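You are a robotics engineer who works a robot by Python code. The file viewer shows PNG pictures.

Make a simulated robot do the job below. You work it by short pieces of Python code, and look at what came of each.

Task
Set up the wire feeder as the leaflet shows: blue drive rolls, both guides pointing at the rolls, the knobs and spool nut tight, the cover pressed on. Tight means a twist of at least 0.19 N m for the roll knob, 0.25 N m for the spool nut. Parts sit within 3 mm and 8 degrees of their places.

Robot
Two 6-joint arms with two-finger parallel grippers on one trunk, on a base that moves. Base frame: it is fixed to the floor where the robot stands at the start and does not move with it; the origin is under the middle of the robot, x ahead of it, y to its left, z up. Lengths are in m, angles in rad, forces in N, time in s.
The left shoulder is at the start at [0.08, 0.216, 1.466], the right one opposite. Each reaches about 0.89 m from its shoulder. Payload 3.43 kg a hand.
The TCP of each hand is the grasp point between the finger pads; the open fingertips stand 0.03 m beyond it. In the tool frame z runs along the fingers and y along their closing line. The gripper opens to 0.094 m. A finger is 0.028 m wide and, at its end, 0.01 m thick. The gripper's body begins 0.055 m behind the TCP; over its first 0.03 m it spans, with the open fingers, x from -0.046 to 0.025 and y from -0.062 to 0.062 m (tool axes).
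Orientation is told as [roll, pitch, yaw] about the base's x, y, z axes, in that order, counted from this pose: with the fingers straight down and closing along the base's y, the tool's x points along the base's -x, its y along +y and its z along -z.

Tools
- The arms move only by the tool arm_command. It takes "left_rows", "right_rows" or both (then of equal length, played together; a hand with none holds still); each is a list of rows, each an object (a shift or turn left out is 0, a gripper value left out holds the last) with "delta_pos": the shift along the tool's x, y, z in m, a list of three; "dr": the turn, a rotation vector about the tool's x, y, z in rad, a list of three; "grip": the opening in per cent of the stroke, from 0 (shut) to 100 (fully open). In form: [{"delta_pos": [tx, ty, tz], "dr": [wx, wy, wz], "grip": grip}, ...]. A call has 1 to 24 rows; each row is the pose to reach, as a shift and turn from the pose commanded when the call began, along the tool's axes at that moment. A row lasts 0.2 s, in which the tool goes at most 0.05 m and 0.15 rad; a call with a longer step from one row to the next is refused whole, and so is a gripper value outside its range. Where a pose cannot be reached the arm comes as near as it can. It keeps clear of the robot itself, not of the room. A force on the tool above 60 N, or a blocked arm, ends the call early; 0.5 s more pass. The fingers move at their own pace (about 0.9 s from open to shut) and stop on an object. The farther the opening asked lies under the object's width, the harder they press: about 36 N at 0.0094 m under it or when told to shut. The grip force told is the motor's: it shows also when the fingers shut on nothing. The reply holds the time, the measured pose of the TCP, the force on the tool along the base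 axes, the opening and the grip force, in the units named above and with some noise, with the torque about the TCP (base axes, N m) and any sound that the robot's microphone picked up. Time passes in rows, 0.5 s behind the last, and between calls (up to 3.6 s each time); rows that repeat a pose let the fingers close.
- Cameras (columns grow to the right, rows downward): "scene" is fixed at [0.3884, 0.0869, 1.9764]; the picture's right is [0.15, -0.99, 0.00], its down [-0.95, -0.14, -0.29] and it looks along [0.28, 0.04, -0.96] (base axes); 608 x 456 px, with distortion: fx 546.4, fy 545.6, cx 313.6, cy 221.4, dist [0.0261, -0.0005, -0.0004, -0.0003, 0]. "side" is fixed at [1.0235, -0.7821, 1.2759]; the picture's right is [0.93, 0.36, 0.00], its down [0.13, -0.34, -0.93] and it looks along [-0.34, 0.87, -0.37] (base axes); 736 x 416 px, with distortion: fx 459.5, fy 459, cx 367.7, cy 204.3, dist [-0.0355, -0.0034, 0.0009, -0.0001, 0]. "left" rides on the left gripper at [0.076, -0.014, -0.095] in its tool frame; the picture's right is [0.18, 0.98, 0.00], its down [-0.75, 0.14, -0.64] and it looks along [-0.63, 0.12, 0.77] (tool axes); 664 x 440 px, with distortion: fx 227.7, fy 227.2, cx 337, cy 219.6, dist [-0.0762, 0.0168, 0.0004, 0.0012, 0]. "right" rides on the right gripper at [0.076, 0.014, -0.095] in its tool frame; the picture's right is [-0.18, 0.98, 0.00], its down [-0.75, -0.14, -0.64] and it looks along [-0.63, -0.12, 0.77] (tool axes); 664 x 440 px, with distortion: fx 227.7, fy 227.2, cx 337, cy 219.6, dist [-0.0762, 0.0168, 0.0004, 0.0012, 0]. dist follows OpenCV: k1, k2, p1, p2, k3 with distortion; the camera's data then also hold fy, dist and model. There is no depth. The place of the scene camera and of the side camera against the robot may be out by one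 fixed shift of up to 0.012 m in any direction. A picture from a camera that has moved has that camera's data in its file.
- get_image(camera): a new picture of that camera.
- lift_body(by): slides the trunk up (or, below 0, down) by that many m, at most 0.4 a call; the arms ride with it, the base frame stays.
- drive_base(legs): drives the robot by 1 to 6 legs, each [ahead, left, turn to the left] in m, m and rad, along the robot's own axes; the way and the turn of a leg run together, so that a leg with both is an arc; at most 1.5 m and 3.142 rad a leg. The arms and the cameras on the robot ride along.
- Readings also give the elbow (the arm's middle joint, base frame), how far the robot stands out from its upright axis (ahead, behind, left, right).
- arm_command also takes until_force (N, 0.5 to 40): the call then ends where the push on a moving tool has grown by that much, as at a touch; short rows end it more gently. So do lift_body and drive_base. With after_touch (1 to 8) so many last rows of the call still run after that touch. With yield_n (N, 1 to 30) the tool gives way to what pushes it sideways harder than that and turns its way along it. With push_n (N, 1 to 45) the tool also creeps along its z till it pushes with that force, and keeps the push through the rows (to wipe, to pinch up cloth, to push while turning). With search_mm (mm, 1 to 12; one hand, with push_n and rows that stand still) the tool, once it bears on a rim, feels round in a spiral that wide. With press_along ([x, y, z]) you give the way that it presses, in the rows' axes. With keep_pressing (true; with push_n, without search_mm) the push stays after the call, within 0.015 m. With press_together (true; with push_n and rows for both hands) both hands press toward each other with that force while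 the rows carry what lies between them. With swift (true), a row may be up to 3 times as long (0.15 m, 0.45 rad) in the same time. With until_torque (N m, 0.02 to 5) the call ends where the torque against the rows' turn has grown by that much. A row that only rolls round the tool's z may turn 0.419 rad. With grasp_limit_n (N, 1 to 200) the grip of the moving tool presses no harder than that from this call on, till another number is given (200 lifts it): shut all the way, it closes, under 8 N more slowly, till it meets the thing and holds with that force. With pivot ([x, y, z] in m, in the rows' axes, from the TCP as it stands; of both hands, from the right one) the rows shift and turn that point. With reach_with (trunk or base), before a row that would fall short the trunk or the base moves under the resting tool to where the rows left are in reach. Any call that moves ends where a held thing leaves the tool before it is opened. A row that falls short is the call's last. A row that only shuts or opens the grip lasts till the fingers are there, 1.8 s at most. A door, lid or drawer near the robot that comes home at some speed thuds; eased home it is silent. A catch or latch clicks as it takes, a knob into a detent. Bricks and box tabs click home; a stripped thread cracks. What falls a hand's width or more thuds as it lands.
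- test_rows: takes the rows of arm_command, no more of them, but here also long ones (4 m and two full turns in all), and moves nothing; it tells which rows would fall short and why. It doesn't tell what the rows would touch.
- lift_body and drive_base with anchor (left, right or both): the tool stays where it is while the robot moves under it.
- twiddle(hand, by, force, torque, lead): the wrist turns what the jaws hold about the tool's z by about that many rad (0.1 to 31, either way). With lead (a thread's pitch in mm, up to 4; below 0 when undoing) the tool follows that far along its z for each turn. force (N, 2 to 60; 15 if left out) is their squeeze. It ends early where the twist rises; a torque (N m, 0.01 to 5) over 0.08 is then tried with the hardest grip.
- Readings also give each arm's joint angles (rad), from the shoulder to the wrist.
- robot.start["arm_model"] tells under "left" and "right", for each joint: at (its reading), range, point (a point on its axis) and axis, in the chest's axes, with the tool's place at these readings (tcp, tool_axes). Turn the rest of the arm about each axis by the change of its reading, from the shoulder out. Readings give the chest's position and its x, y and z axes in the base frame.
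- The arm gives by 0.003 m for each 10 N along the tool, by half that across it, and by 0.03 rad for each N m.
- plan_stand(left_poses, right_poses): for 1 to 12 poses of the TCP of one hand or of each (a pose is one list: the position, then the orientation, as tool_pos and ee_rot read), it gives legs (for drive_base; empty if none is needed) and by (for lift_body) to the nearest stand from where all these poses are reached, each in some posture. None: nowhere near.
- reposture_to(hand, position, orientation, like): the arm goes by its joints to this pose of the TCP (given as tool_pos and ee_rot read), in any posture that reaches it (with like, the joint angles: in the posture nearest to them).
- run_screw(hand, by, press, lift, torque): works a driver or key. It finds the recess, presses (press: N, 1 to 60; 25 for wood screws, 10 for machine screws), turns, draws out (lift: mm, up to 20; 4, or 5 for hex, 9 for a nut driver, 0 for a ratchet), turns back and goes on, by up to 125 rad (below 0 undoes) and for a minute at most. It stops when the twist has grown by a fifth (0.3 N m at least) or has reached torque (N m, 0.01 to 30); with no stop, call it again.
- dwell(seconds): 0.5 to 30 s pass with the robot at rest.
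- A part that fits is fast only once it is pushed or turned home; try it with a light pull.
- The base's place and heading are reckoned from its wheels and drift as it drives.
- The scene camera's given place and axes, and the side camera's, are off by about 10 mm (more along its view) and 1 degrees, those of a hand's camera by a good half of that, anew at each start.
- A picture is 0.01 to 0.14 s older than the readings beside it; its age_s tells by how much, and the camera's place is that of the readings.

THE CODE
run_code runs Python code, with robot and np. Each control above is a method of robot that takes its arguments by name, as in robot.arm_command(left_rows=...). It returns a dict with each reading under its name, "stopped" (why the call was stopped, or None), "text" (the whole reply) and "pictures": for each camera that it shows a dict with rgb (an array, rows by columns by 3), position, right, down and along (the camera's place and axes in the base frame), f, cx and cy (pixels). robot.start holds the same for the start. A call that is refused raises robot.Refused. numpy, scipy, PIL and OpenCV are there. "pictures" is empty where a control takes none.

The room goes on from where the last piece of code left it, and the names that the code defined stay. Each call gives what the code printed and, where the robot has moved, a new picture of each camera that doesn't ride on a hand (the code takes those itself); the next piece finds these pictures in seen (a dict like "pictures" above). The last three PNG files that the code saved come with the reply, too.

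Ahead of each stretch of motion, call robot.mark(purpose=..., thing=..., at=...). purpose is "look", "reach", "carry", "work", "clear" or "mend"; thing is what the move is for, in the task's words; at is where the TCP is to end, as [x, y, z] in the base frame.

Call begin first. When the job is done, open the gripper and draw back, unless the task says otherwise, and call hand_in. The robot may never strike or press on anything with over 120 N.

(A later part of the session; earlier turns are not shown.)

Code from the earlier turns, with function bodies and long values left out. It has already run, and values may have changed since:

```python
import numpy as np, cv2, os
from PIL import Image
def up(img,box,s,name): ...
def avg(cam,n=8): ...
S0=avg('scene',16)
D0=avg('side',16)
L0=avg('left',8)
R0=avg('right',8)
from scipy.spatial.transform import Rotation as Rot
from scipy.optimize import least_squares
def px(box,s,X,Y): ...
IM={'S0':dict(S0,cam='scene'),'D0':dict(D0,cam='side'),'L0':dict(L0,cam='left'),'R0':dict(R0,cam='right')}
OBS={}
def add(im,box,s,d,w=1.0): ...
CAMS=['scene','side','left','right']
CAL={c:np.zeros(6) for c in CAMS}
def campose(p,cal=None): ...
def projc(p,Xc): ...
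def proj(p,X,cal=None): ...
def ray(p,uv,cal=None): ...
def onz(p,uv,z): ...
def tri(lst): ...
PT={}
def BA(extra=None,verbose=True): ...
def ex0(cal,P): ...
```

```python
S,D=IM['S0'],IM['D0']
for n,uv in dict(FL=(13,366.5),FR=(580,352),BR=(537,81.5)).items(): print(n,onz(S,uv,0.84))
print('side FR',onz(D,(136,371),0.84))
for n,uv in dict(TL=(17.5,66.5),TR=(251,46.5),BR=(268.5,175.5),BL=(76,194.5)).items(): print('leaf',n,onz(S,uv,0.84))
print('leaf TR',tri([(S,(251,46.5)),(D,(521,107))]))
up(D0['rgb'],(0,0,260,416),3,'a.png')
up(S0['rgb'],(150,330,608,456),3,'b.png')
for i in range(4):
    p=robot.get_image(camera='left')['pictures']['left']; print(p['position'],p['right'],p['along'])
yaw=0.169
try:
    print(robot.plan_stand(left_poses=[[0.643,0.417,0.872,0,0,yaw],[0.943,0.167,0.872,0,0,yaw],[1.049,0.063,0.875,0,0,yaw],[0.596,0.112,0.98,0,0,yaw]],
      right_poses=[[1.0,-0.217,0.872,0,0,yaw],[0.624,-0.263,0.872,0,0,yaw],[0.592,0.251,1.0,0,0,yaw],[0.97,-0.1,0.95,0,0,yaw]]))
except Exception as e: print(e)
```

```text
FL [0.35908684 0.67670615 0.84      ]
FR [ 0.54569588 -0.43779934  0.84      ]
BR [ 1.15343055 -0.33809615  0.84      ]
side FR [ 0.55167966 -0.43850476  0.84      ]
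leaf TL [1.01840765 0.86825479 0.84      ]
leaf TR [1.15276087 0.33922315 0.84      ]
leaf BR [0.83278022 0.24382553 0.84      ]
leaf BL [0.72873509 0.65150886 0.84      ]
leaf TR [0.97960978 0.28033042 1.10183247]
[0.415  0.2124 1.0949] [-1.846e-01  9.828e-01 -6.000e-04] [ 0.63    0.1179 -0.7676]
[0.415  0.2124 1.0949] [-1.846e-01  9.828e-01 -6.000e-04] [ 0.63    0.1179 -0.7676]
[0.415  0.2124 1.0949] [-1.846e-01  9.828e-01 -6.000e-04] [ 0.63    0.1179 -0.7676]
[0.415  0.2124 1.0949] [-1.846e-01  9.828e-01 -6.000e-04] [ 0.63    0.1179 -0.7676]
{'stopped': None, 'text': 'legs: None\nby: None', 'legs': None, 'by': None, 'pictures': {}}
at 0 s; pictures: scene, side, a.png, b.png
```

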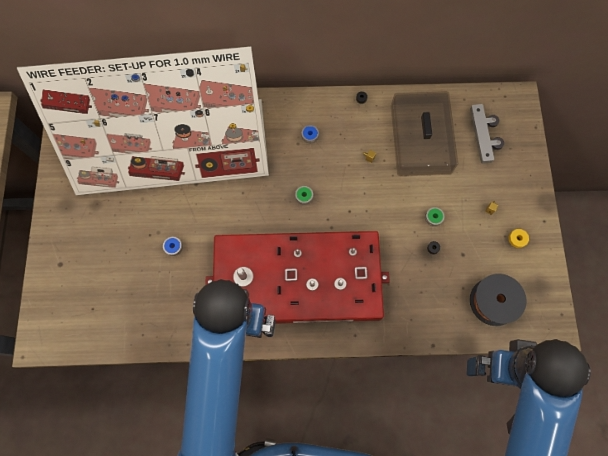

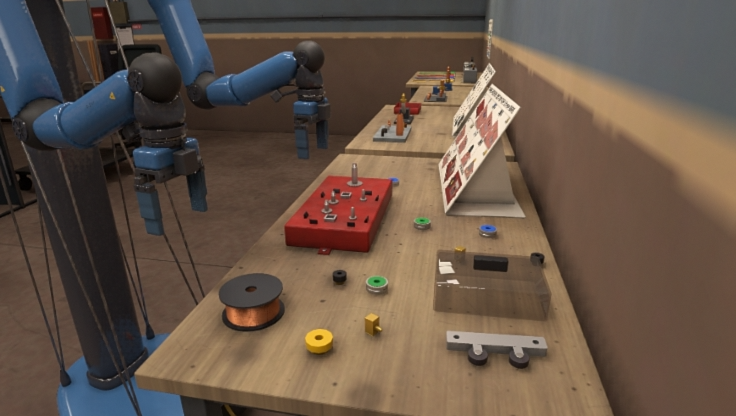

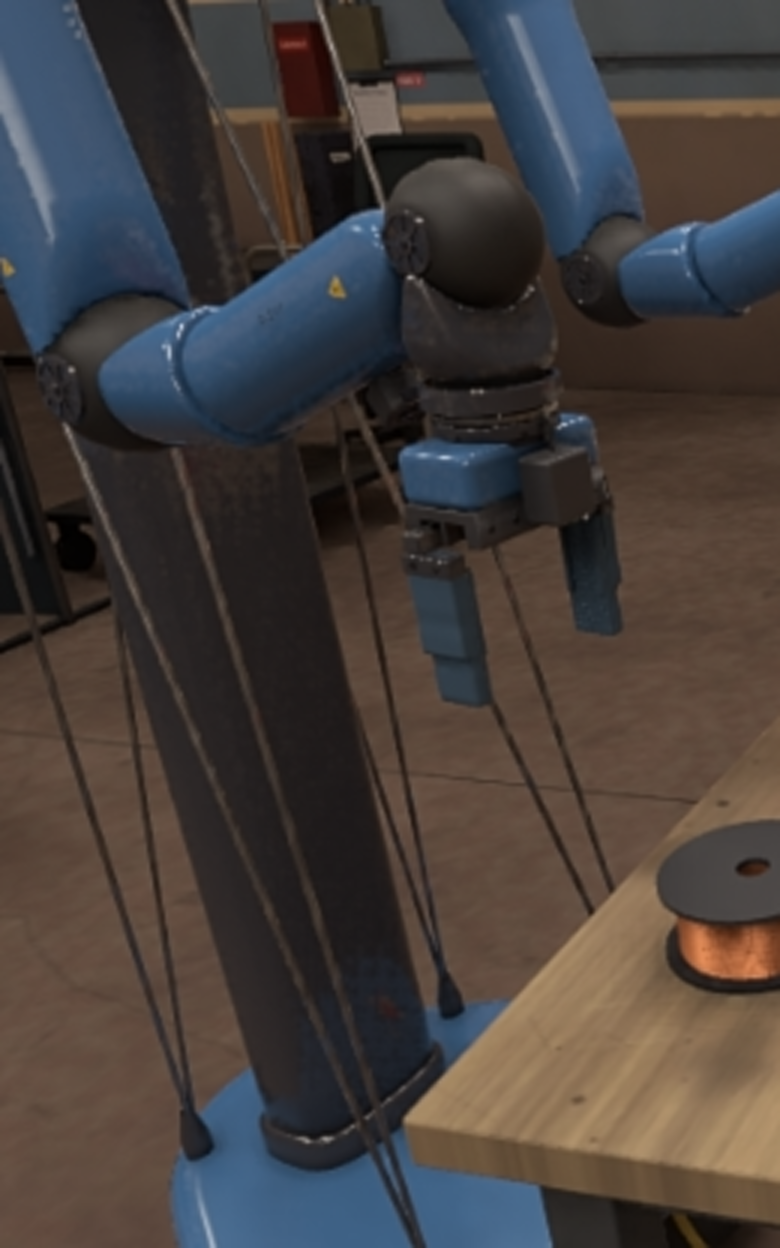

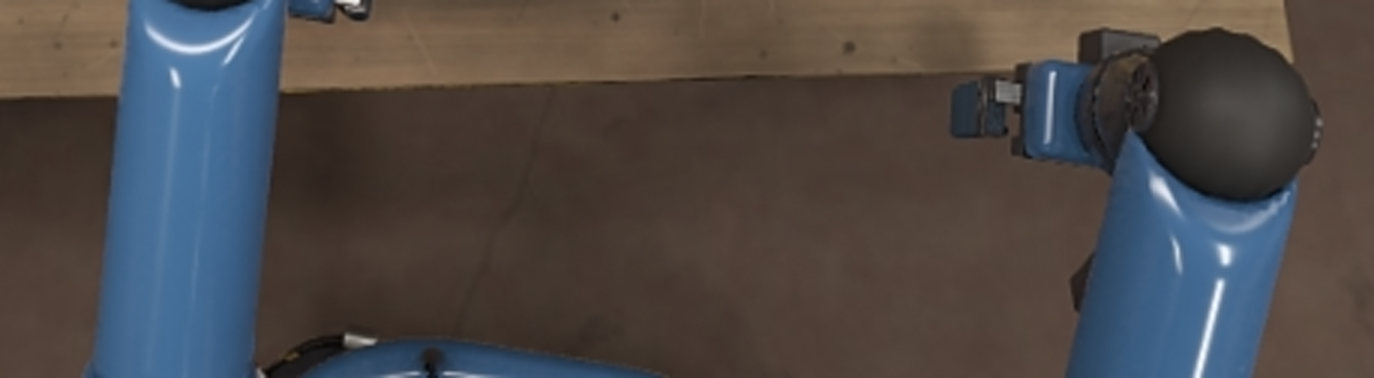

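```python
def ortho(p,c,z,half=0.05,res=0.0002,yaw=0.0,grid=0.01,marks=None):
    n=int(2*half/res); i=(np.arange(n)+0.5)*res-half
    A,B=np.meshgrid(-i,-i,indexing='ij')  # rows: -a ; cols: -b
    ca,sa=np.cos(yaw),np.sin(yaw)
    X=np.stack([c[0]+ca*A-sa*B,c[1]+sa*A+ca*B,np.full_like(A,z)],-1).reshape(-1,3)
    uv=proj(p,X).astype(np.float32).reshape(n,n,2)
    im=cv2.remap(p['rgb'],uv[...,0],uv[...,1],cv2.INTER_CUBIC)
    if grid:
        k=int(half/grid+1e-6)
        for a in range(-k,k+1):
            for b in range(-k,k+1):
                q=(int(round(n/2+b*grid/res)),int(round(n/2+a*grid/res)))
                cv2.circle(im,q,2 if (a or b) else 3,(0,255,255) if (a or b) else (255,0,255),-1)
    return im
def tile(ims,cols,name):
    h=max(i.shape[0] for i in ims); w=max(i.shape[1] for i in ims)
    rows=(len(ims)+cols-1)//cols; o=np.zeros((rows*(h+4),cols*(w+4),3),np.uint8)
    for k,i in enumerate(ims): r,c=divmod(k,cols); o[r*(h+4):r*(h+4)+i.shape[0],c*(w+4):c*(w+4)+i.shape[1]]=i
    Image.fromarray(o).save(name)
tile([ortho(IM[i],PT['spool'],PT['spool'][2],0.06,0.00025) for i in('S0','D0','R0')],3,'a.png')
tile([ortho(IM[i],PT[k],PT[k][2],0.03,0.0002) for i in('S0','D0') for k in('blueB','knob1','guideA','guideB','nut')],5,'b.png')
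TY=0.168
tile([ortho(S,(PT['barH1']+PT['barH2'])/2,PT['barH1'][2],0.08,0.00025,np.radians(13.8)),ortho(S,(PT['sockL']+PT['sockR'])/2,0.893,0.11,0.0003,TY)],2,'c.png')
for uv in [(117,370),(65,378),(150,333)]:
    for z in (0.15,0.2,0.25,0.3): print(uv,onz(D,uv,z).round(3))
```

```text
(117, 370) [-0.266  0.09   0.15 ]
(117, 370) [-0.209  0.051  0.2  ]
(117, 370) [-0.152  0.012  0.25 ]
(117, 370) [-0.094 -0.027  0.3  ]
(65, 378) [-0.406 -0.008  0.15 ]
(65, 378) [-0.342 -0.043  0.2  ]
(65, 378) [-0.278 -0.077  0.25 ]
(65, 378) [-0.215 -0.112  0.3  ]
(150, 333) [-0.316  0.296  0.15 ]
(150, 333) [-0.256  0.248  0.2  ]
(150, 333) [-0.197  0.2    0.25 ]
(150, 333) [-0.137  0.152  0.3  ]
at 0 s; pictures: a.png, b.png, c.png
```

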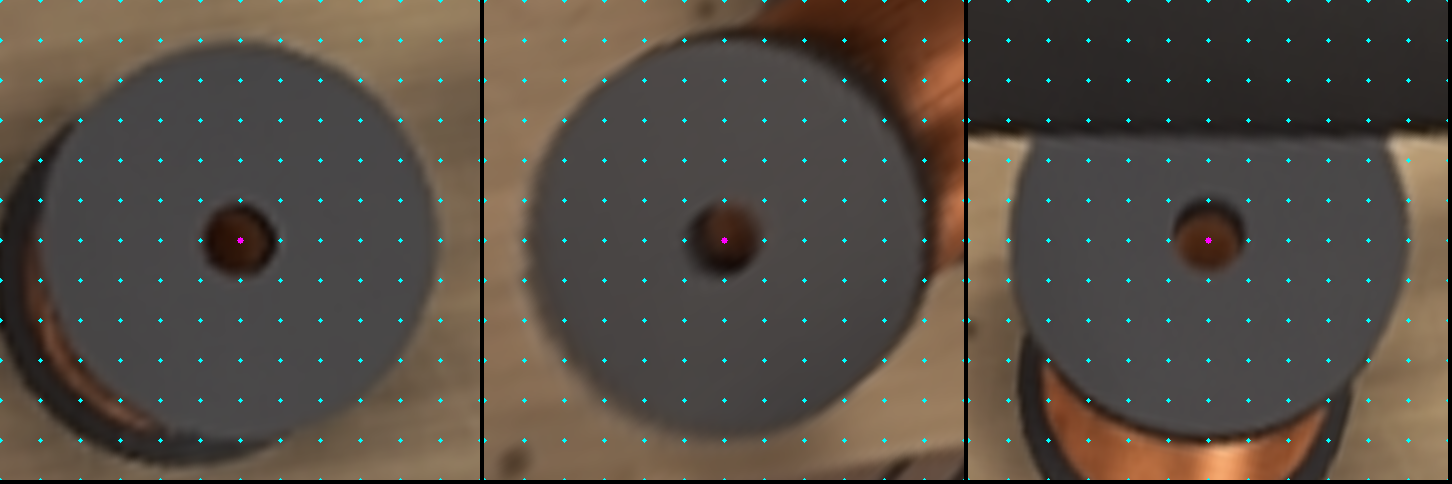

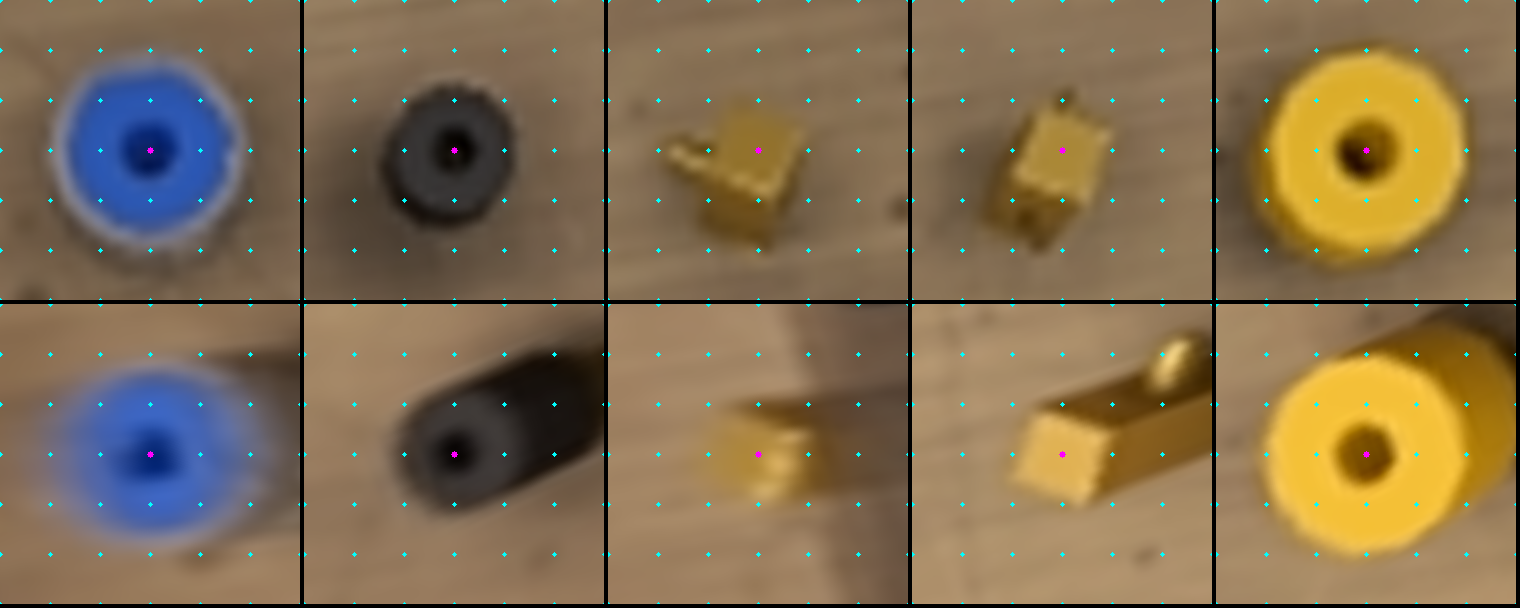

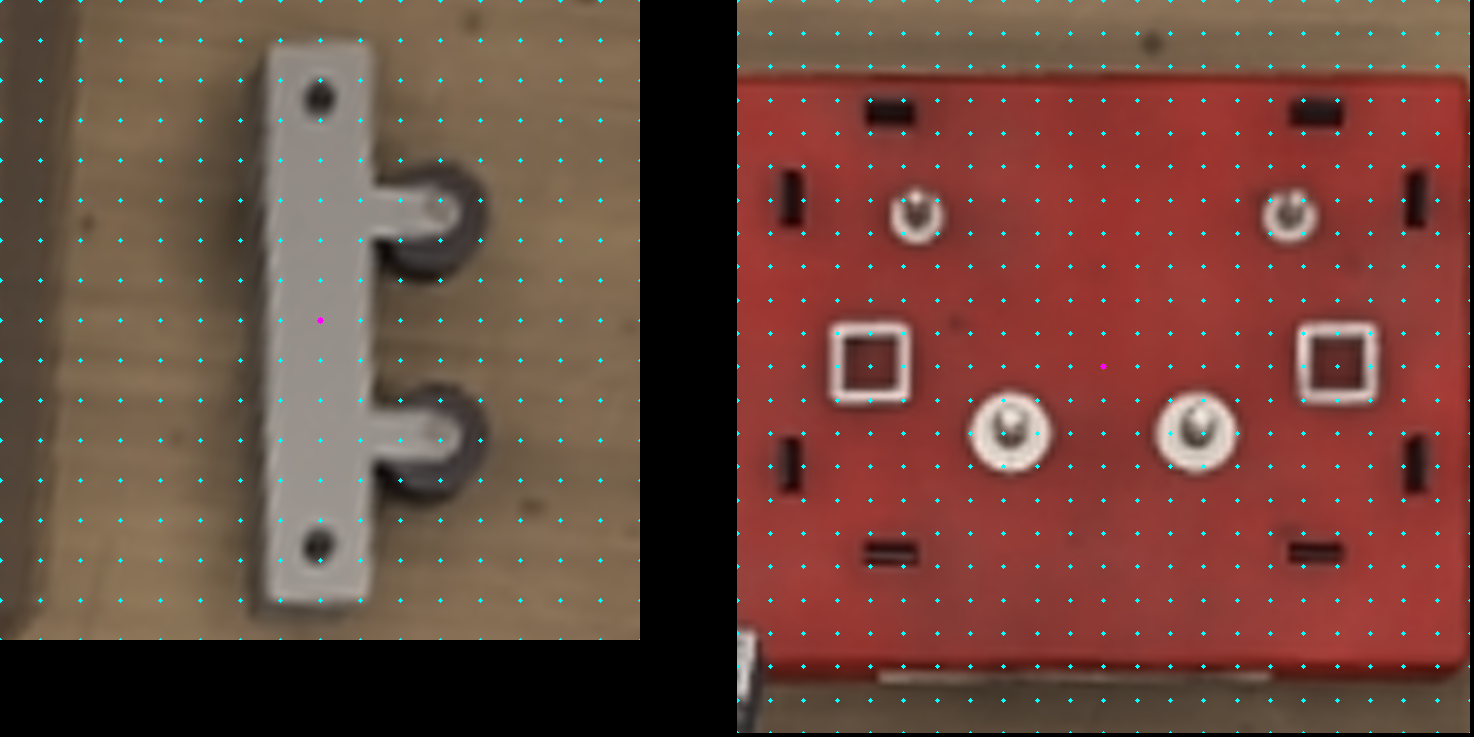

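```python
def Rtool(rpy): return Rot.from_euler('xyz',rpy).as_matrix()@np.diag([-1.,1,-1])
st=robot.start
def totool(X,pos,rpy): return (np.array(X)-pos)@Rtool(rpy)
pr,rr=np.array(st['right_tool_pos']),st['right_ee_rot']
for side,p,pp,r_ in (('right',IM['R0'],pr,rr),('left',IM['L0'],np.array(st['left_tool_pos']),st['left_ee_rot'])):
    t,R=campose(p,np.zeros(6)); print(side,totool(t,pp,r_),(Rtool(r_).T@R).T.round(4))
p=IM['R0']
for cal in (np.zeros(6),CAL['right']):
  for (X,Y),y in [((1066,112),.047),((1061,300),.047),((1105,395),.047),((1098,405),.047),((308,243),-.047),((379,407),-.047),((347,505),-.047),((353,520),-.047)]:
    t,d=ray(p,px((200,130),5,X,Y),cal); t=totool(t,pr,rr); d=d[0]@Rtool(rr)
    print((X,Y),(t+d*(y-t[1])/d[1]).round(4))
up(D0['rgb'],(125,140,215,240),12,'a.png')
up(R0['rgb'],(180,140,520,300),4,'b.png')
up(L0['rgb'],(150,140,520,310),4,'c.png')
```

```text
right [ 0.07661436  0.01441819 -0.09478563] [[-0.1829  0.9831  0.0019]
 [-0.7531 -0.1389 -0.643 ]
 [-0.6319 -0.119   0.7658]]
left [ 0.07469003 -0.01467951 -0.09528946] [[ 0.1856  0.9826  0.0014]
 [-0.7548  0.1435 -0.6401]
 [-0.6291  0.1177  0.7683]]
(1066, 112) [0.017  0.047  0.0281]
(1061, 300) [-0.0091  0.047   0.0285]
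(1105, 395) [-0.0091  0.047   0.0084]
(1098, 405) [-0.0124  0.047   0.0108]
(308, 243) [ 0.0142 -0.047   0.033 ]
(379, 407) [-0.0125 -0.047   0.0324]
(347, 505) [-0.0127 -0.047   0.0121]
(353, 520) [-0.0151 -0.047   0.0117]
(1066, 112) [0.0195 0.047  0.0187]
(1061, 300) [-0.0052  0.047   0.0189]
(1105, 395) [-0.0059  0.047   0.0005]
(1098, 405) [-0.009   0.047   0.0026]
(308, 243) [ 0.0123 -0.047   0.0335]
(379, 407) [-0.0153 -0.047   0.0332]
(347, 505) [-0.0153 -0.047   0.0119]
(353, 520) [-0.0177 -0.047   0.0115]
at 0 s; pictures: a.png, b.png, c.png
```

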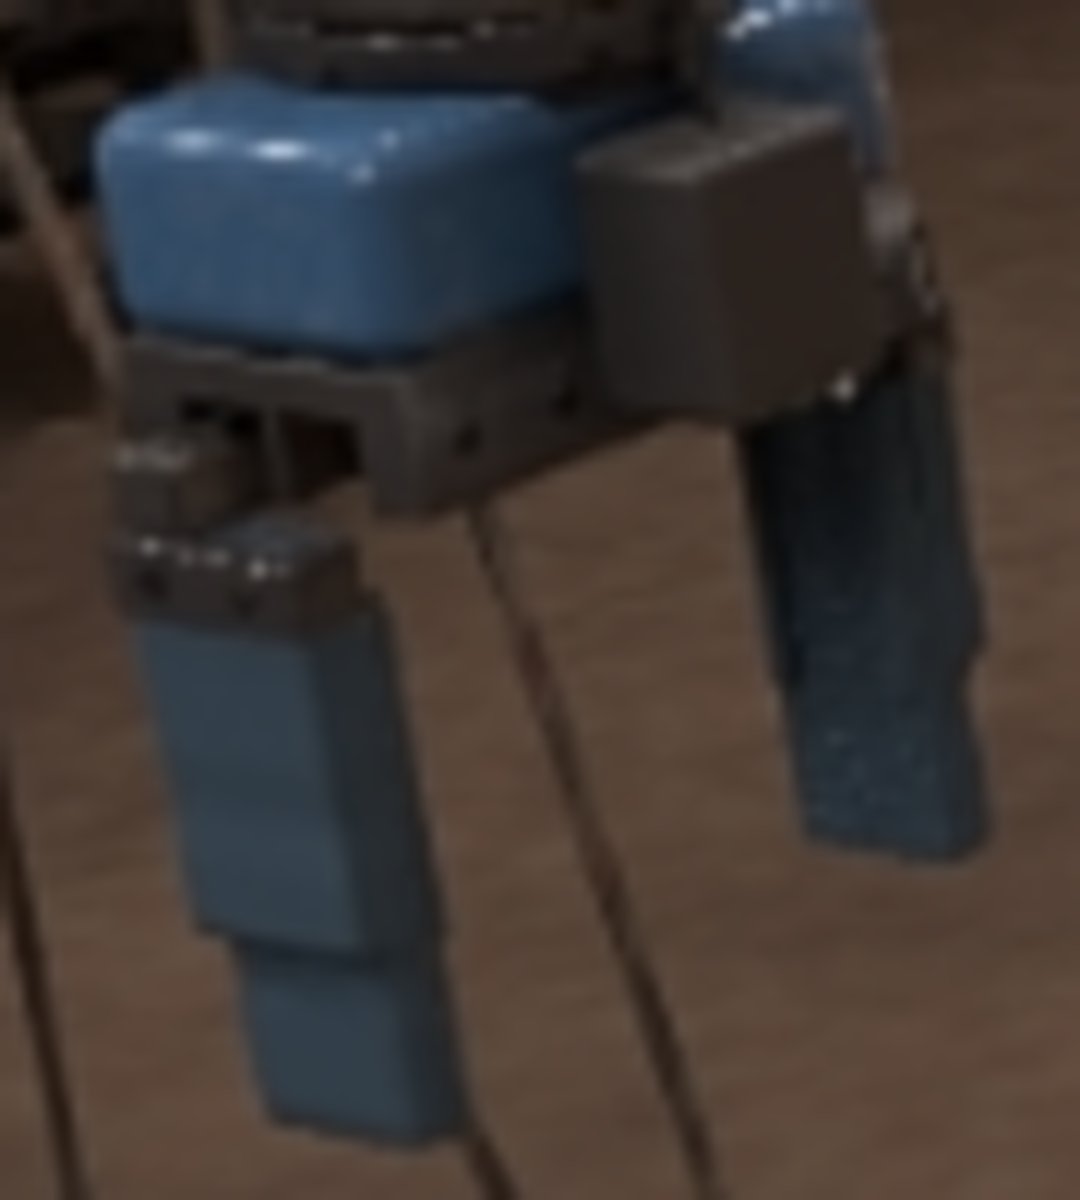

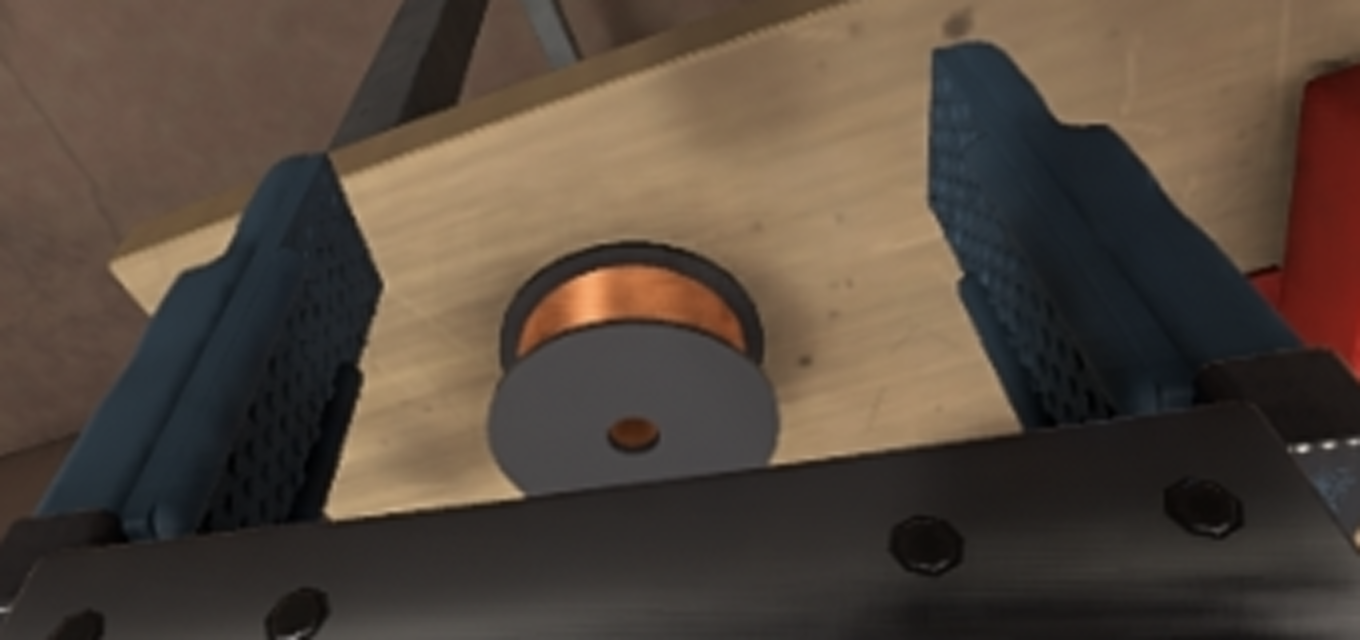

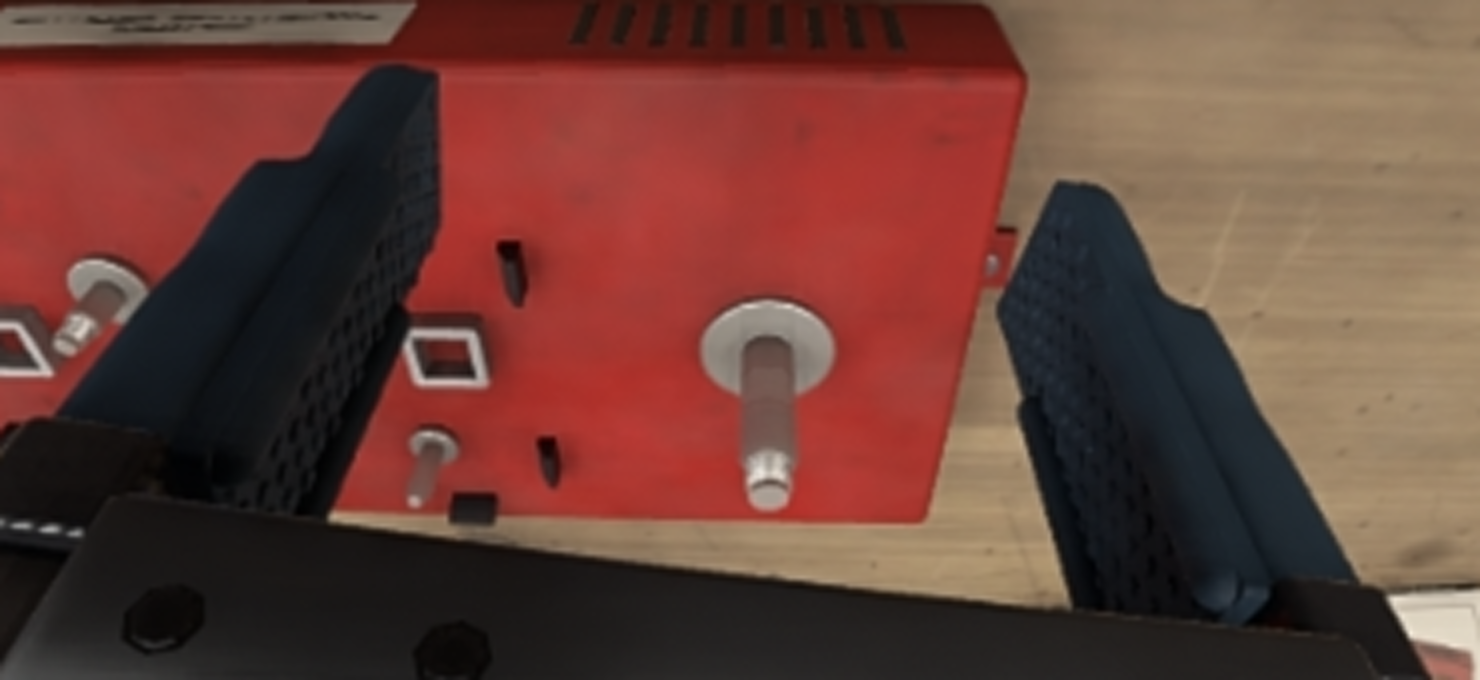

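```python
MOUNT={}
for h,s in (('left',-1),('right',1)):
    Rm=np.array([[-0.1843*s,0.9829,0],[-0.754,-0.1413*s,-0.6416],[-0.6305,-0.1183*s,0.767]]).T
    U,_,Vt=np.linalg.svd(Rm); MOUNT[h]=(np.array([0.0757,0.0144*s,-0.095]),U@Vt)
def toolcam(h,rgb=None):
    p=dict(IM['L0' if h=='left' else 'R0']); t,R=MOUNT[h]
    p.update(position=t,right=R[:,0],down=R[:,1],along=R[:,2]); 
    if rgb is not None: p['rgb']=rgb
    return p
TC={h:toolcam(h) for h in('left','right')}
FING=[('right',px((200,130),5,1066,110),(1,.047)),('right',px((200,130),5,1060,301),(-1,.047)),('right',px((200,130),5,308,241),(1,-.047)),('right',px((200,130),5,380,407),(-1,-.047)),
      ('left',px((150,140),4,1059,180),(1,.047)),('left',px((150,140),4,997,312),(-1,.047)),('left',px((150,140),4,439,72),(1,-.047)),('left',px((150,140),4,441,224),(-1,-.047))]
def exF(cal,det=False):
    r=[]
    for h,uv,(sx,y) in FING:
        e=proj(TC[h],[sx*0.0135,y,0.03],cal[h])[0]-uv
        if det: print(h,sx,y,e.round(2))
        r+=list(e/0.6)
    return r
BA(lambda cal,P: ex0(cal,P)+exF(cal)); exF(CAL,True)
for uv in [(142,420),(215,338),(65,378),(150,333),(117,370)]:
    print(uv,[onz(D,uv,z).round(3).tolist() for z in (0.25,0.3,0.35)])
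up(R0['rgb'],(150,0,664,220),3,'a.png')
g=(255*(D0['rgb']/255.)**0.6).astype(np.uint8); up(g,(0,0,260,416),3,'b.png')
```

```text
S0 {} rms 0.17
D0 {} rms 0.13
L0 {'shRT': [-0.5, -0.7]} rms 0.24
R0 {} rms 0.11
scene [  5.4 -12.1   4.1] [0.25 0.16 0.1 ]
side [ 3.7  5.  -8.8] [0.08 0.18 0.65]
left [ 1.8 -4.2  2.8] [-0.64 -0.22 -0.38]
right [-2.8  3.2 -0.2] [0.44 0.73 0.19]
barH1 [ 0.9518 -0.2315  0.8482]
barH2 [ 1.0614 -0.2044  0.8482]
blueA [0.6447 0.4198 0.8508]
blueB [0.9469 0.1682 0.8508]
boltR [ 0.6432 -0.0342  0.841 ]
green1 [0.7991 0.1597 0.8508]
green2 [ 0.7909 -0.1274  0.8507]
guideA [0.91   0.0254 0.8623]
guideB [ 0.8264 -0.2463  0.8623]
knob1 [ 0.72   -0.1298  0.8545]
knob2 [1.0545 0.0642 0.8546]
nut [ 0.7669 -0.3071  0.8533]
pinLB [0.6573 0.1513 0.8893]
pinLT [0.6573 0.1514 0.9124]
pinRB [0.6763 0.0406 0.8893]
shLB [0.5975 0.1125 0.8896]
shRB [0.6071 0.0571 0.8897]
shRT [0.6074 0.0573 0.9133]
sockL [0.6101 0.1578 0.8937]
sockR [0.634  0.0192 0.8938]
spB [0.5938 0.2523 0.8877]
spT [0.5938 0.2522 0.9421]
spool [ 0.6262 -0.2658  0.8805]
spot1 [ 0.7174 -0.1954  0.835 ]
right 1 0.047 [-0.22 -0.01]
right -1 0.047 [0.08 0.04]
right 1 -0.047 [-0.03 -0.07]
right -1 -0.047 [0.1  0.02]
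left 1 0.047 [ 0.05 -0.09]
left -1 0.047 [ 0.01 -0.28]
left 1 -0.047 [-0.27  0.11]
left -1 -0.047 [0.29 0.28]
(142, 420) [[0.088, -0.123, 0.25], [0.134, -0.155, 0.3], [0.18, -0.188, 0.35]]
(215, 338) [[0.049, 0.253, 0.25], [0.096, 0.202, 0.3], [0.144, 0.151, 0.35]]
(65, 378) [[-0.272, -0.085, 0.25], [-0.208, -0.12, 0.3], [-0.145, -0.154, 0.35]]
(150, 333) [[-0.191, 0.192, 0.25], [-0.131, 0.144, 0.3], [-0.072, 0.096, 0.35]]
(117, 370) [[-0.145, 0.004, 0.25], [-0.088, -0.035, 0.3], [-0.031, -0.074, 0.35]]
at 0 s; pictures: a.png, b.png
```

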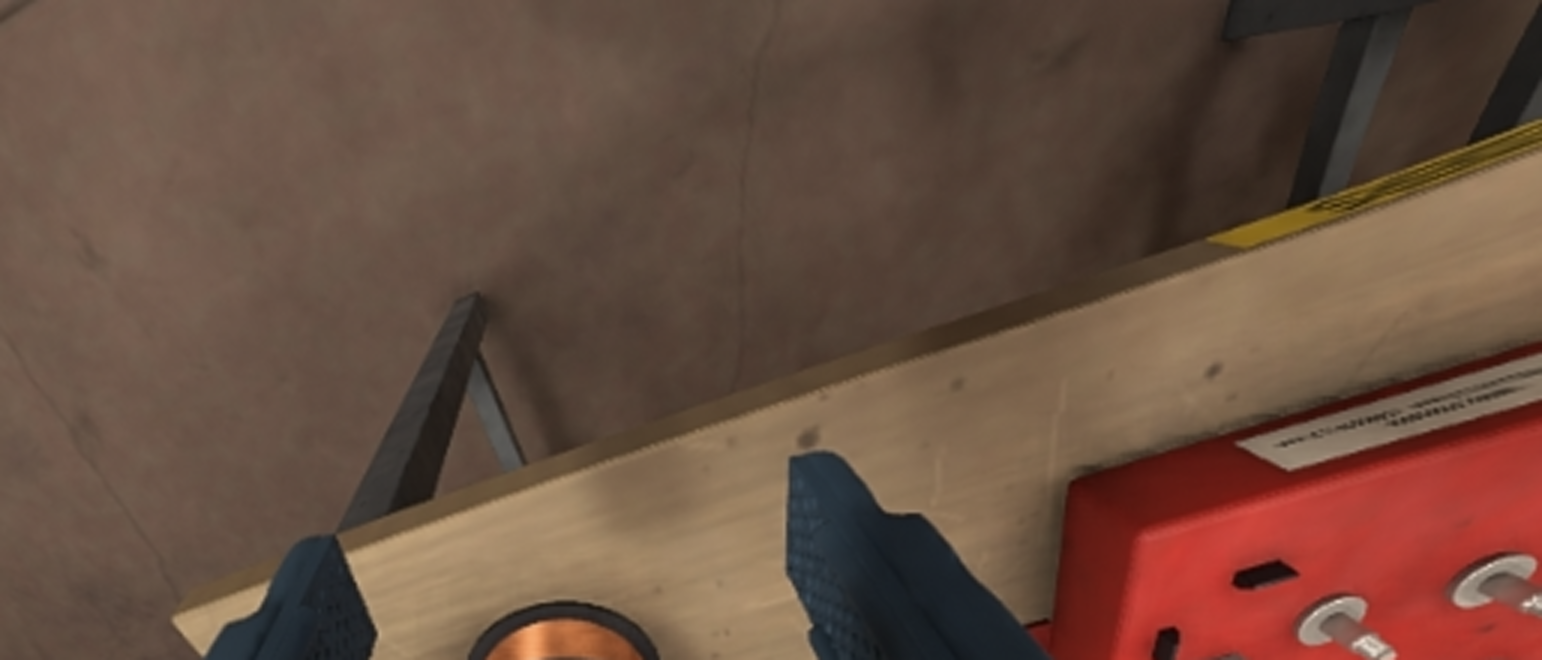

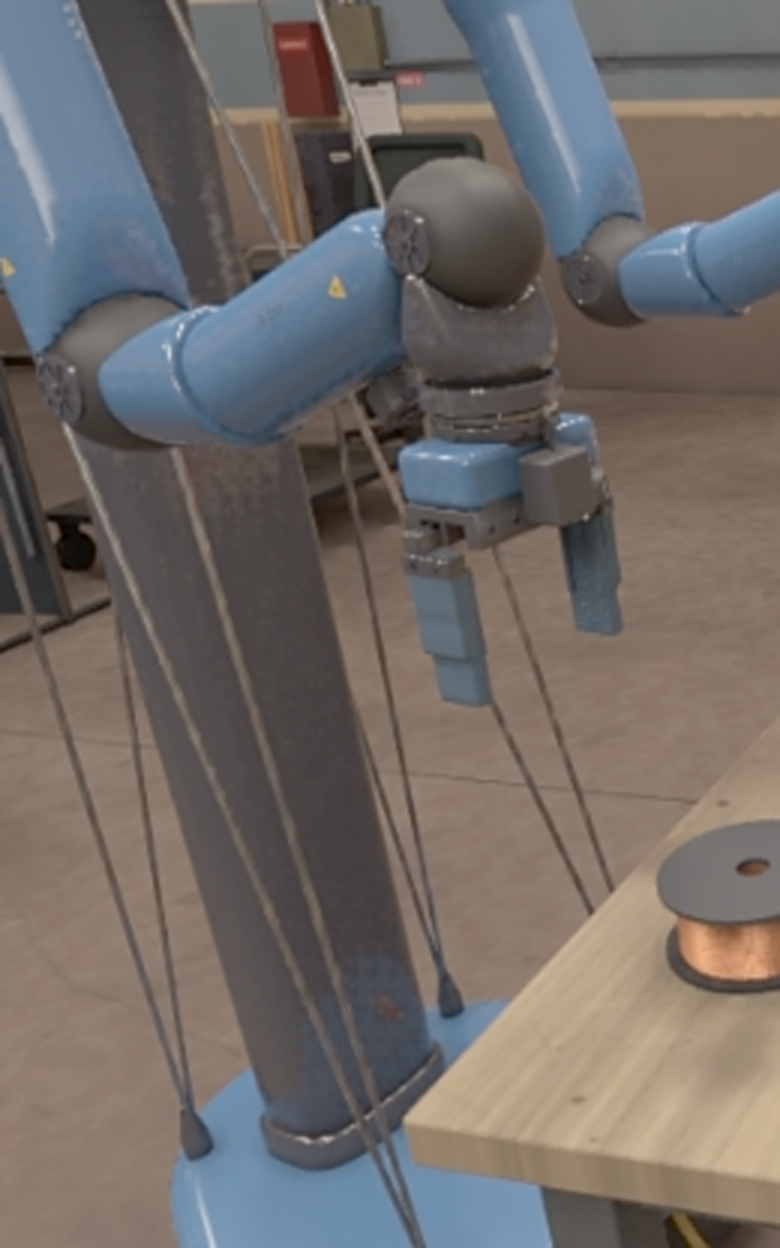

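```python
TY=np.arctan2(*( (PT['sockL']-PT['sockR'])[[1,0]] ))-np.pi/2; print('TY',TY)
def ab(X): X=np.array(X); return np.array([X[0]*np.cos(TY)+X[1]*np.sin(TY),-X[0]*np.sin(TY)+X[1]*np.cos(TY),X[2]])
def W(a,b,z): return np.array([a*np.cos(TY)-b*np.sin(TY),a*np.sin(TY)+b*np.cos(TY),z])
for uv in [(560,191.5),(600,190.5),(15,200)]: print('wall',ab(onz(S,uv,0)).round(3))
for n,uv in dict(FL=(13,366.5),FR=(580,352),BR=(537,81.5),BM=(300,86.5)).items(): print(n,ab(onz(S,uv,0.836)).round(3))
for n,uv in dict(BR=(268.5,175.5),BL=(76,194.5),stand=(263,99)).items(): print('leaf',n,ab(onz(S,uv,0.837)).round(3))
print('leaf TR',ab(tri([(S,(251,46.5)),(D,(521,107))])).round(3))
for k in PT: print(k,ab(PT[k]).round(4))
g=(255*(S0['rgb']/255.)**0.6).astype(np.uint8); up(g,(0,0,608,456),2,'a.png')
AM=robot.start['arm_model']
def fk(h,q):
    m=AM[h]; R=np.eye(3); t=np.zeros(3); pts=[]
    for i in range(7):
        ax=np.array(m['axis'][i]); p=np.array(m['point'][i]); pts.append(R@p+t)
        if np.linalg.norm(ax)<0.5: continue
        Ri=Rot.from_rotvec(ax/np.linalg.norm(ax)*(q[i]-m['at'][i])).as_matrix()
        t=R@(p-Ri@p)+t; R=R@Ri
    return R@np.array(m['tcp'])+t, R@np.array(m['tool_axes']).T, pts
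def ik(h,pos,R,base,q0=None):
    # base=(x,y,heading,chest z)
    Rb=Rot.from_euler('z',base[2]).as_matrix(); pl=Rb.T@(np.array(pos)-[base[0],base[1],base[3]]); Rl=Rb.T@R
    rg=np.array(AM[h]['range']); idx=[0,1,3,4,5,6]
    q=np.array(AM[h]['at'] if q0 is None else q0,float)
    def f(x):
        q[idx]=x; p,Rr,_=fk(h,q); return np.r_[p-pl,0.2*Rot.from_matrix(Rr@Rl.T).as_rotvec()]
    lo=rg[idx,0].copy(); lo[2]=0.25
    s=least_squares(f,np.clip(q[idx],lo+1e-4,rg[idx,1]-1e-4),bounds=(lo,rg[idx,1])); q[idx]=s.x
    return q.copy(),np.linalg.norm(s.fun)
def Ry(yaw,tilt=0): return Rtool([0,-tilt,TY+np.radians(yaw)])
for A,B,H,Z in [(0.25,0.0,35,1.45),(0.25,0.0,35,1.36)]:
    b=W(A,B,0); base=(b[0],b[1],TY+np.radians(H),Z); print(base)
    for h,n,p,y in [('left','blueA',(0.706,0.306,0.868),-90),('left','shL',(0.608,0.01,0.97),-90),('right','blueB',(0.961,0.006,0.868),90),('right','shR',(0.608,-0.045,0.97),90),('right','k1',(0.688,-0.248,0.872),0),('right','k2',(1.05,-0.113,0.872),0),('right','gB',(0.773,-0.38,0.875),-30),('right','sockR',(0.628,-0.088,0.96),90),('right','bar',(0.955,-0.385,0.868),4),('right','pins',(0.673,-0.018,0.97),-90),('right','nut',(0.704,-0.43,0.87),0),('right','spin',(0.628,0.15,1.0),0)]:
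        q,e=ik(h,W(*p),Ry(y),base); print(' ',n,q.round(2),round(e,4))
```

```text
TY 0.17065262582296725
wall [ 1.104 -0.953  0.   ]
wall [ 1.103 -1.105  0.   ]
wall [1.124 1.122 0.   ]
FL [0.468 0.61  0.836]
FR [ 0.465 -0.529  0.836]
BR [ 1.086 -0.532  0.836]
BM [1.088 0.025 0.836]
leaf BR [0.865 0.1   0.837]
leaf BL [0.831 0.522 0.837]
leaf stand [1.057 0.112 0.837]
leaf TR [1.018 0.111 1.1  ]
barH1 [ 0.8986 -0.3897  0.8482]
barH2 [ 1.0113 -0.3817  0.8482]
blueA [0.7066 0.3042 0.8508]
blueB [0.9617 0.005  0.8508]
boltR [ 0.628  -0.1429  0.841 ]
green1 [0.8146 0.0216 0.8508]
green2 [ 0.7578 -0.2599  0.8507]
guideA [ 0.9011 -0.1295  0.8623]
guideB [ 0.7726 -0.383   0.8623]
knob1 [ 0.6875 -0.2502  0.8545]
knob2 [ 1.0501 -0.1158  0.8546]
nut [ 0.7036 -0.4329  0.8533]
pinLB [0.6734 0.0375 0.8893]
pinLT [0.6734 0.0376 0.9124]
pinRB [ 0.6734 -0.0749  0.8893]
shLB [0.608  0.0094 0.8896]
shRB [ 0.608  -0.0468  0.8897]
shRT [ 0.6083 -0.0467  0.9133]
sockL [0.628  0.0519 0.8937]
sockR [ 0.628  -0.0887  0.8938]
spB [0.628  0.1478 0.8877]
spT [0.628  0.1477 0.9421]
spool [ 0.572  -0.3683  0.8805]
spot1 [ 0.6738 -0.3144  0.835 ]
(np.float64(0.24636853606431341), np.float64(0.04245638276545832), np.float64(0.7815178640209826), 1.45)
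  blueA [-0.45  0.52  0.    0.91  0.   -1.43 -1.73] 0.0
  shL [-1.08  0.33  0.    1.53  0.   -1.86 -1.1 ] 0.0
  blueB [ 0.35  0.6   0.    0.77  0.   -1.37 -1.31] 0.0
  shR [ 0.14 -0.45  0.    2.35  0.   -1.9  -1.1 ] 0.0
  k1 [ 1.05 -0.22  0.    1.87 -0.   -1.65 -0.44] 0.0
  k2 [ 0.58  0.89  0.    0.25 -0.   -1.07  0.03] 0.0245
  gB [ 1.25  0.17  0.    1.46 -0.   -1.63 -0.12] 0.0
  sockR [ 0.39 -0.44  0.    2.31  0.   -1.87 -1.35] 0.0
  bar [ 1.07  0.87  0.    0.25 -0.   -1.11 -0.53] 0.0029
  pins [ 0.16 -0.23  0.    2.19  0.   -1.96  2.02] 0.0
  nut [ 1.46  0.12  0.    1.5  -0.   -1.62 -0.85] 0.0
  spin [-0.37 -0.01  0.    2.06  0.   -2.01  0.98] 0.0093
(np.float64(0.24636853606431341), np.float64(0.04245638276545832), np.float64(0.7815178640209826), 1.36)
  blueA [-0.45  0.49  0.    1.25  0.   -1.74 -1.73] 0.0
  shL [-1.08  0.36  0.    1.74  0.   -2.01 -1.1 ] 0.0229
  blueB [ 0.35  0.55  0.    1.15  0.   -1.7  -1.31] 0.0
  shR [ 0.14 -0.45  0.    2.57  0.   -2.01 -1.1 ] 0.0317
  k1 [ 1.05 -0.2   0.    2.13 -0.   -1.94 -0.44] 0.0
  k2 [ 0.58  0.87  0.    0.57 -0.   -1.44  0.03] 0.0
  gB [ 1.25  0.19  0.    1.71 -0.   -1.9  -0.12] 0.0
  sockR [ 0.39 -0.45  0.    2.57  0.   -2.01 -1.35] 0.0259
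  bar [ 1.07  0.68  0.    0.92 -0.   -1.6  -0.53] 0.0
  pins [ 0.16 -0.27  0.    2.44  0.   -2.01  2.02] 0.0399
  nut [ 1.46  0.14  0.    1.76 -0.   -1.9  -0.85] 0.0
  spin [-0.37 -0.05  0.    2.3   0.   -2.01  0.98] 0.0581
at 0 s; pictures: a.png
```

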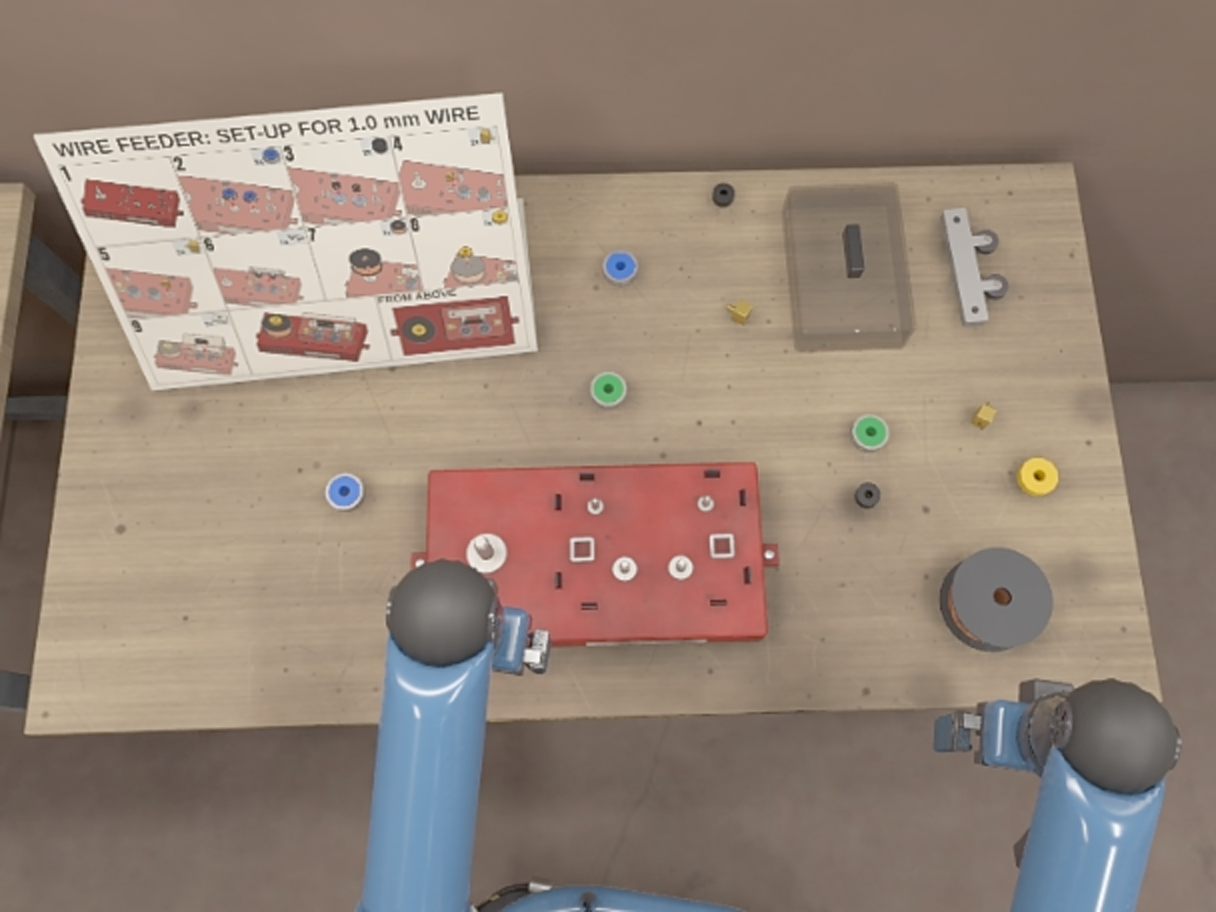

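```python
import copy, pickle
LAST={'r':robot.start}; CMD={}; GRIP={'left':100.,'right':100.}; LOG=[]
def meas(h,r=None):
    r=r or LAST['r']; return np.array(r[h+'_tool_pos'],float),Rtool(r[h+'_ee_rot'])
def sync(h): CMD[h]=meas(h)
def show(r,hs=('left','right')):
    LAST['r']=r; LOG.append({k:v for k,v in r.items() if k!='pictures'})
    print('t',r.get('time'),'stopped:',r.get('stopped'),'chest z',r['chest position'][2])
    for h in hs:
        p,R=meas(h,r); e=ab(p)-ab(CMD[h][0]) if h in CMD else np.zeros(3)
        er=np.degrees(Rot.from_matrix(R@CMD[h][1].T).as_rotvec()) if h in CMD else np.zeros(3)
        print(' ',h,'ab',ab(p).round(4),'rpy',np.degrees(np.array(r[h+'_ee_rot'])-[0,0,TY]).round(1),'err',(e*1000).round(1),er.round(2),'F',r[h+'_contact_force'],'T',r[h+'_ft_torque'],'w',r[h+'_width'],r[h+'_finger_force'],'q',r[h+'_joint angles'])
    known=('time','left_','right_','trunk','robot x','stands','chest')
    for l in r['text'].split('\n'):
        if not l.startswith(known): print('  >',l)
def dense(p0,wps,blend):
    P=[np.array(p0,float)]+[np.array(w,float) for w in wps]; out=[P[0]]
    for i in range(1,len(P)-1):
        a,b,c=P[i-1],P[i],P[i+1]; la,lc=np.linalg.norm(b-a),np.linalg.norm(c-b)
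        if la<1e-6 or lc<1e-6: continue
        s=b+(a-b)*min(blend/la,0.5 if i>1 else 0.9); e=b+(c-b)*min(blend/lc,0.5 if i<len(P)-2 else 0.9)
        out+= [(1-t)**2*s+2*t*(1-t)*b+t*t*e for t in np.linspace(0,1,15)]
    out.append(P[-1]); out=np.array(out)
    L=np.r_[0,np.cumsum(np.linalg.norm(np.diff(out,axis=0),axis=1))]
    s=np.linspace(0,1,401)
    if L[-1]<1e-7: return np.repeat(out[:1],401,0)
    return np.stack([np.interp(s*L[-1],L,out[:,k]) for k in range(3)],1)
def plan(h,wps,R=None,rot=(0,1),grip=None,gat=0.0,v=0.04,w=0.13,blend=0.04,n=None,yawturn=None,nmin=2):
    p0,R0_=CMD[h]; R=R0_ if R is None else R
    Pd=dense(p0,wps,blend); s=np.linspace(0,1,401)
    u=np.clip((s-rot[0])/(rot[1]-rot[0]),0,1); u=0.5*u+0.5*u*u*(3-2*u)
    if yawturn is None: rv=Rot.from_matrix(R@R0_.T).as_rotvec(); Rd=Rot.from_rotvec(u[:,None]*rv)*Rot.from_matrix(R0_)
    else:
        Rz=Rot.from_euler('z',yawturn); rv=(Rz.inv()*Rot.from_matrix(R@R0_.T)).as_rotvec()
        Rd=Rot.from_rotvec(u[:,None]*np.array([0,0,yawturn]))*Rot.from_rotvec(u[:,None]*rv)*Rot.from_matrix(R0_)
    c=np.maximum(np.linalg.norm(np.diff(Pd,axis=0),axis=1)/v,(Rd[1:]*Rd[:-1].inv()).magnitude()/w)+1e-9
    C=np.r_[0,np.cumsum(c)]
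    N=max(nmin,int(np.ceil(C[-1]+2))) if n is None else n
    if N>24: 
        assert C[-1]<23.5*min(0.049/v,0.147/w),('too long',C[-1]); N=24
    ramp=min(2.0,N/2.0,max(N-C[-1]/min(0.049/v,0.147/w),0.01))
    t=np.linspace(0,N,2001); vel=np.minimum(1,np.minimum(t,N-t)/ramp); pos=np.r_[0,np.cumsum((vel[1:]+vel[:-1])/2)]; pos/=pos[-1]
    ss=np.interp(np.interp(np.arange(1,N+1),t,pos)*C[-1],C,s); ss[-1]=1
    out=[]
    for x in ss:
        i=x*400; i0=min(int(i),399); f=i-i0
        Rr=Rot.from_rotvec(f*(Rd[i0+1]*Rd[i0].inv()).as_rotvec())*Rd[i0]
        out.append((Pd[i0]*(1-f)+Pd[i0+1]*f,Rr.as_matrix(),grip if (grip is not None and x>=gat) else None))
    return out
def torows(h,poses):
    p0,R0_=CMD[h]; rows=[]; prev=np.zeros(3)
    for p,R,g in poses:
        row={'delta_pos':[float(x) for x in R0_.T@(p-p0)],'dr':[float(x) for x in Rot.from_matrix(R0_.T@R).as_rotvec()]}
        if g is not None: row['grip']=float(g)
        rows.append(row)
    return rows
def run(L=None,R=None,test=False,hs=None,**kw):
    a={}; d={'left':L,'right':R}; n=max(len(x) for x in d.values() if x)
    for h,x in d.items():
        if x: d[h]=x=list(x)+[x[-1]]*(n-len(x)); a[h+'_rows']=torows(h,x)
    if test: t=robot.test_rows(**a); print(t['text']); return t
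    r=robot.arm_command(**a,**kw)
    for h,x in d.items():
        if x: CMD[h]=(x[-1][0].copy(),x[-1][1].copy())
    show(r,hs or [h for h in d if d[h]]); return r
def both(la,ra):
    n=max(len(plan('left',**la)),len(plan('right',**ra))); return plan('left',n=n,**la),plan('right',n=n,**ra)
def G(wd): return 100*wd/0.094
def snap(name,cam,n=4):
    p=dict(avg(cam,n),cam=cam); 
    if cam in('left','right'): p['tool']=meas(cam); p['cmd']=copy.deepcopy(CMD[cam])
    IM[name]=p; return p
def mark(purpose,thing,at): robot.mark(purpose=purpose,thing=thing,at=[float(x) for x in at])
PT0=copy.deepcopy(PT); CAL0=copy.deepcopy(CAL)
tgt=W(0.25,-0.04,0); th=TY+np.radians(35)
V=np.array([[np.sin(th),-(1-np.cos(th))],[1-np.cos(th),np.sin(th)]])/th
leg=np.linalg.solve(V,tgt[:2]); print(leg,th)
mark('reach','blue drive rolls',tgt+Rot.from_euler('z',th).apply([0.4745,-0.24,1.0]))
r=robot.drive_base(legs=[[float(leg[0]),float(leg[1]),float(th)]])
print(r['text']); LAST['r']=r; sync('left'); sync('right'); show(r); print(tgt,th)
```

```text
[ 0.24133006 -0.09604392] 0.7815178640209826
time: 3.0
left_tool_pos: [0.4496, 0.5053, 0.9998]
left_ee_rot: [0.001, -0.003, 0.766]
left_contact_force: [0.4, -0.5, 0.2]
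left_ft_torque: [0.02, 0.0, 0.01]
left_width: 0.0939
left_finger_force: 0.0
left_joint angles: [0.028, 0.185, 0.0, 1.784, 0.0, -1.969, -0.028]
left_elbow: [0.2346, 0.285, 1.1179]
right_tool_pos: [0.7626, 0.1591, 0.9994]
right_ee_rot: [0.0, 0.001, 0.766]
right_contact_force: [-0.3, 0.6, 1.2]
right_ft_torque: [-0.01, -0.03, 0.02]
right_width: 0.0942
right_finger_force: 0.0
right_joint angles: [0.058, 0.147, 0.0, 1.833, 0.0, -1.981, -0.058]
right_elbow: [0.5306, -0.039, 1.1119]
trunk travel left (down, up): [-0.797, 0.043]
robot x, y, heading: [0.2559, 0.0028, 0.765]
stands out: [0.535, 0.376, 0.376, 0.353]
chest position: [0.254, 0.0016, 1.4656]
chest axes: [[0.7207, 0.6933, 0.0011], [-0.6933, 0.7207, 0.0002], [-0.0006, -0.0009, 1.0]]
t 3.0 stopped: None chest z 1.4656
  left ab [0.5289 0.4216 0.9998] rpy [ 0.1 -0.2 34.1] err [0. 0. 0.] [0. 0. 0.] F [0.4, -0.5, 0.2] T [0.02, 0.0, 0.01] w 0.0939 0.0 q [0.028, 0.185, 0.0, 1.784, 0.0, -1.969, -0.028]
  right ab [0.7785 0.0273 0.9994] rpy [ 0.   0.1 34.1] err [0. 0. 0.] [0. 0. 0.] F [-0.3, 0.6, 1.2] T [-0.01, -0.03, 0.02] w 0.0942 0.0 q [0.058, 0.147, 0.0, 1.833, 0.0, -1.981, -0.058]
[0.25316156 0.00303742 0.        ] 0.7815178640209826
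at 3 s; pictures: scene, side
```

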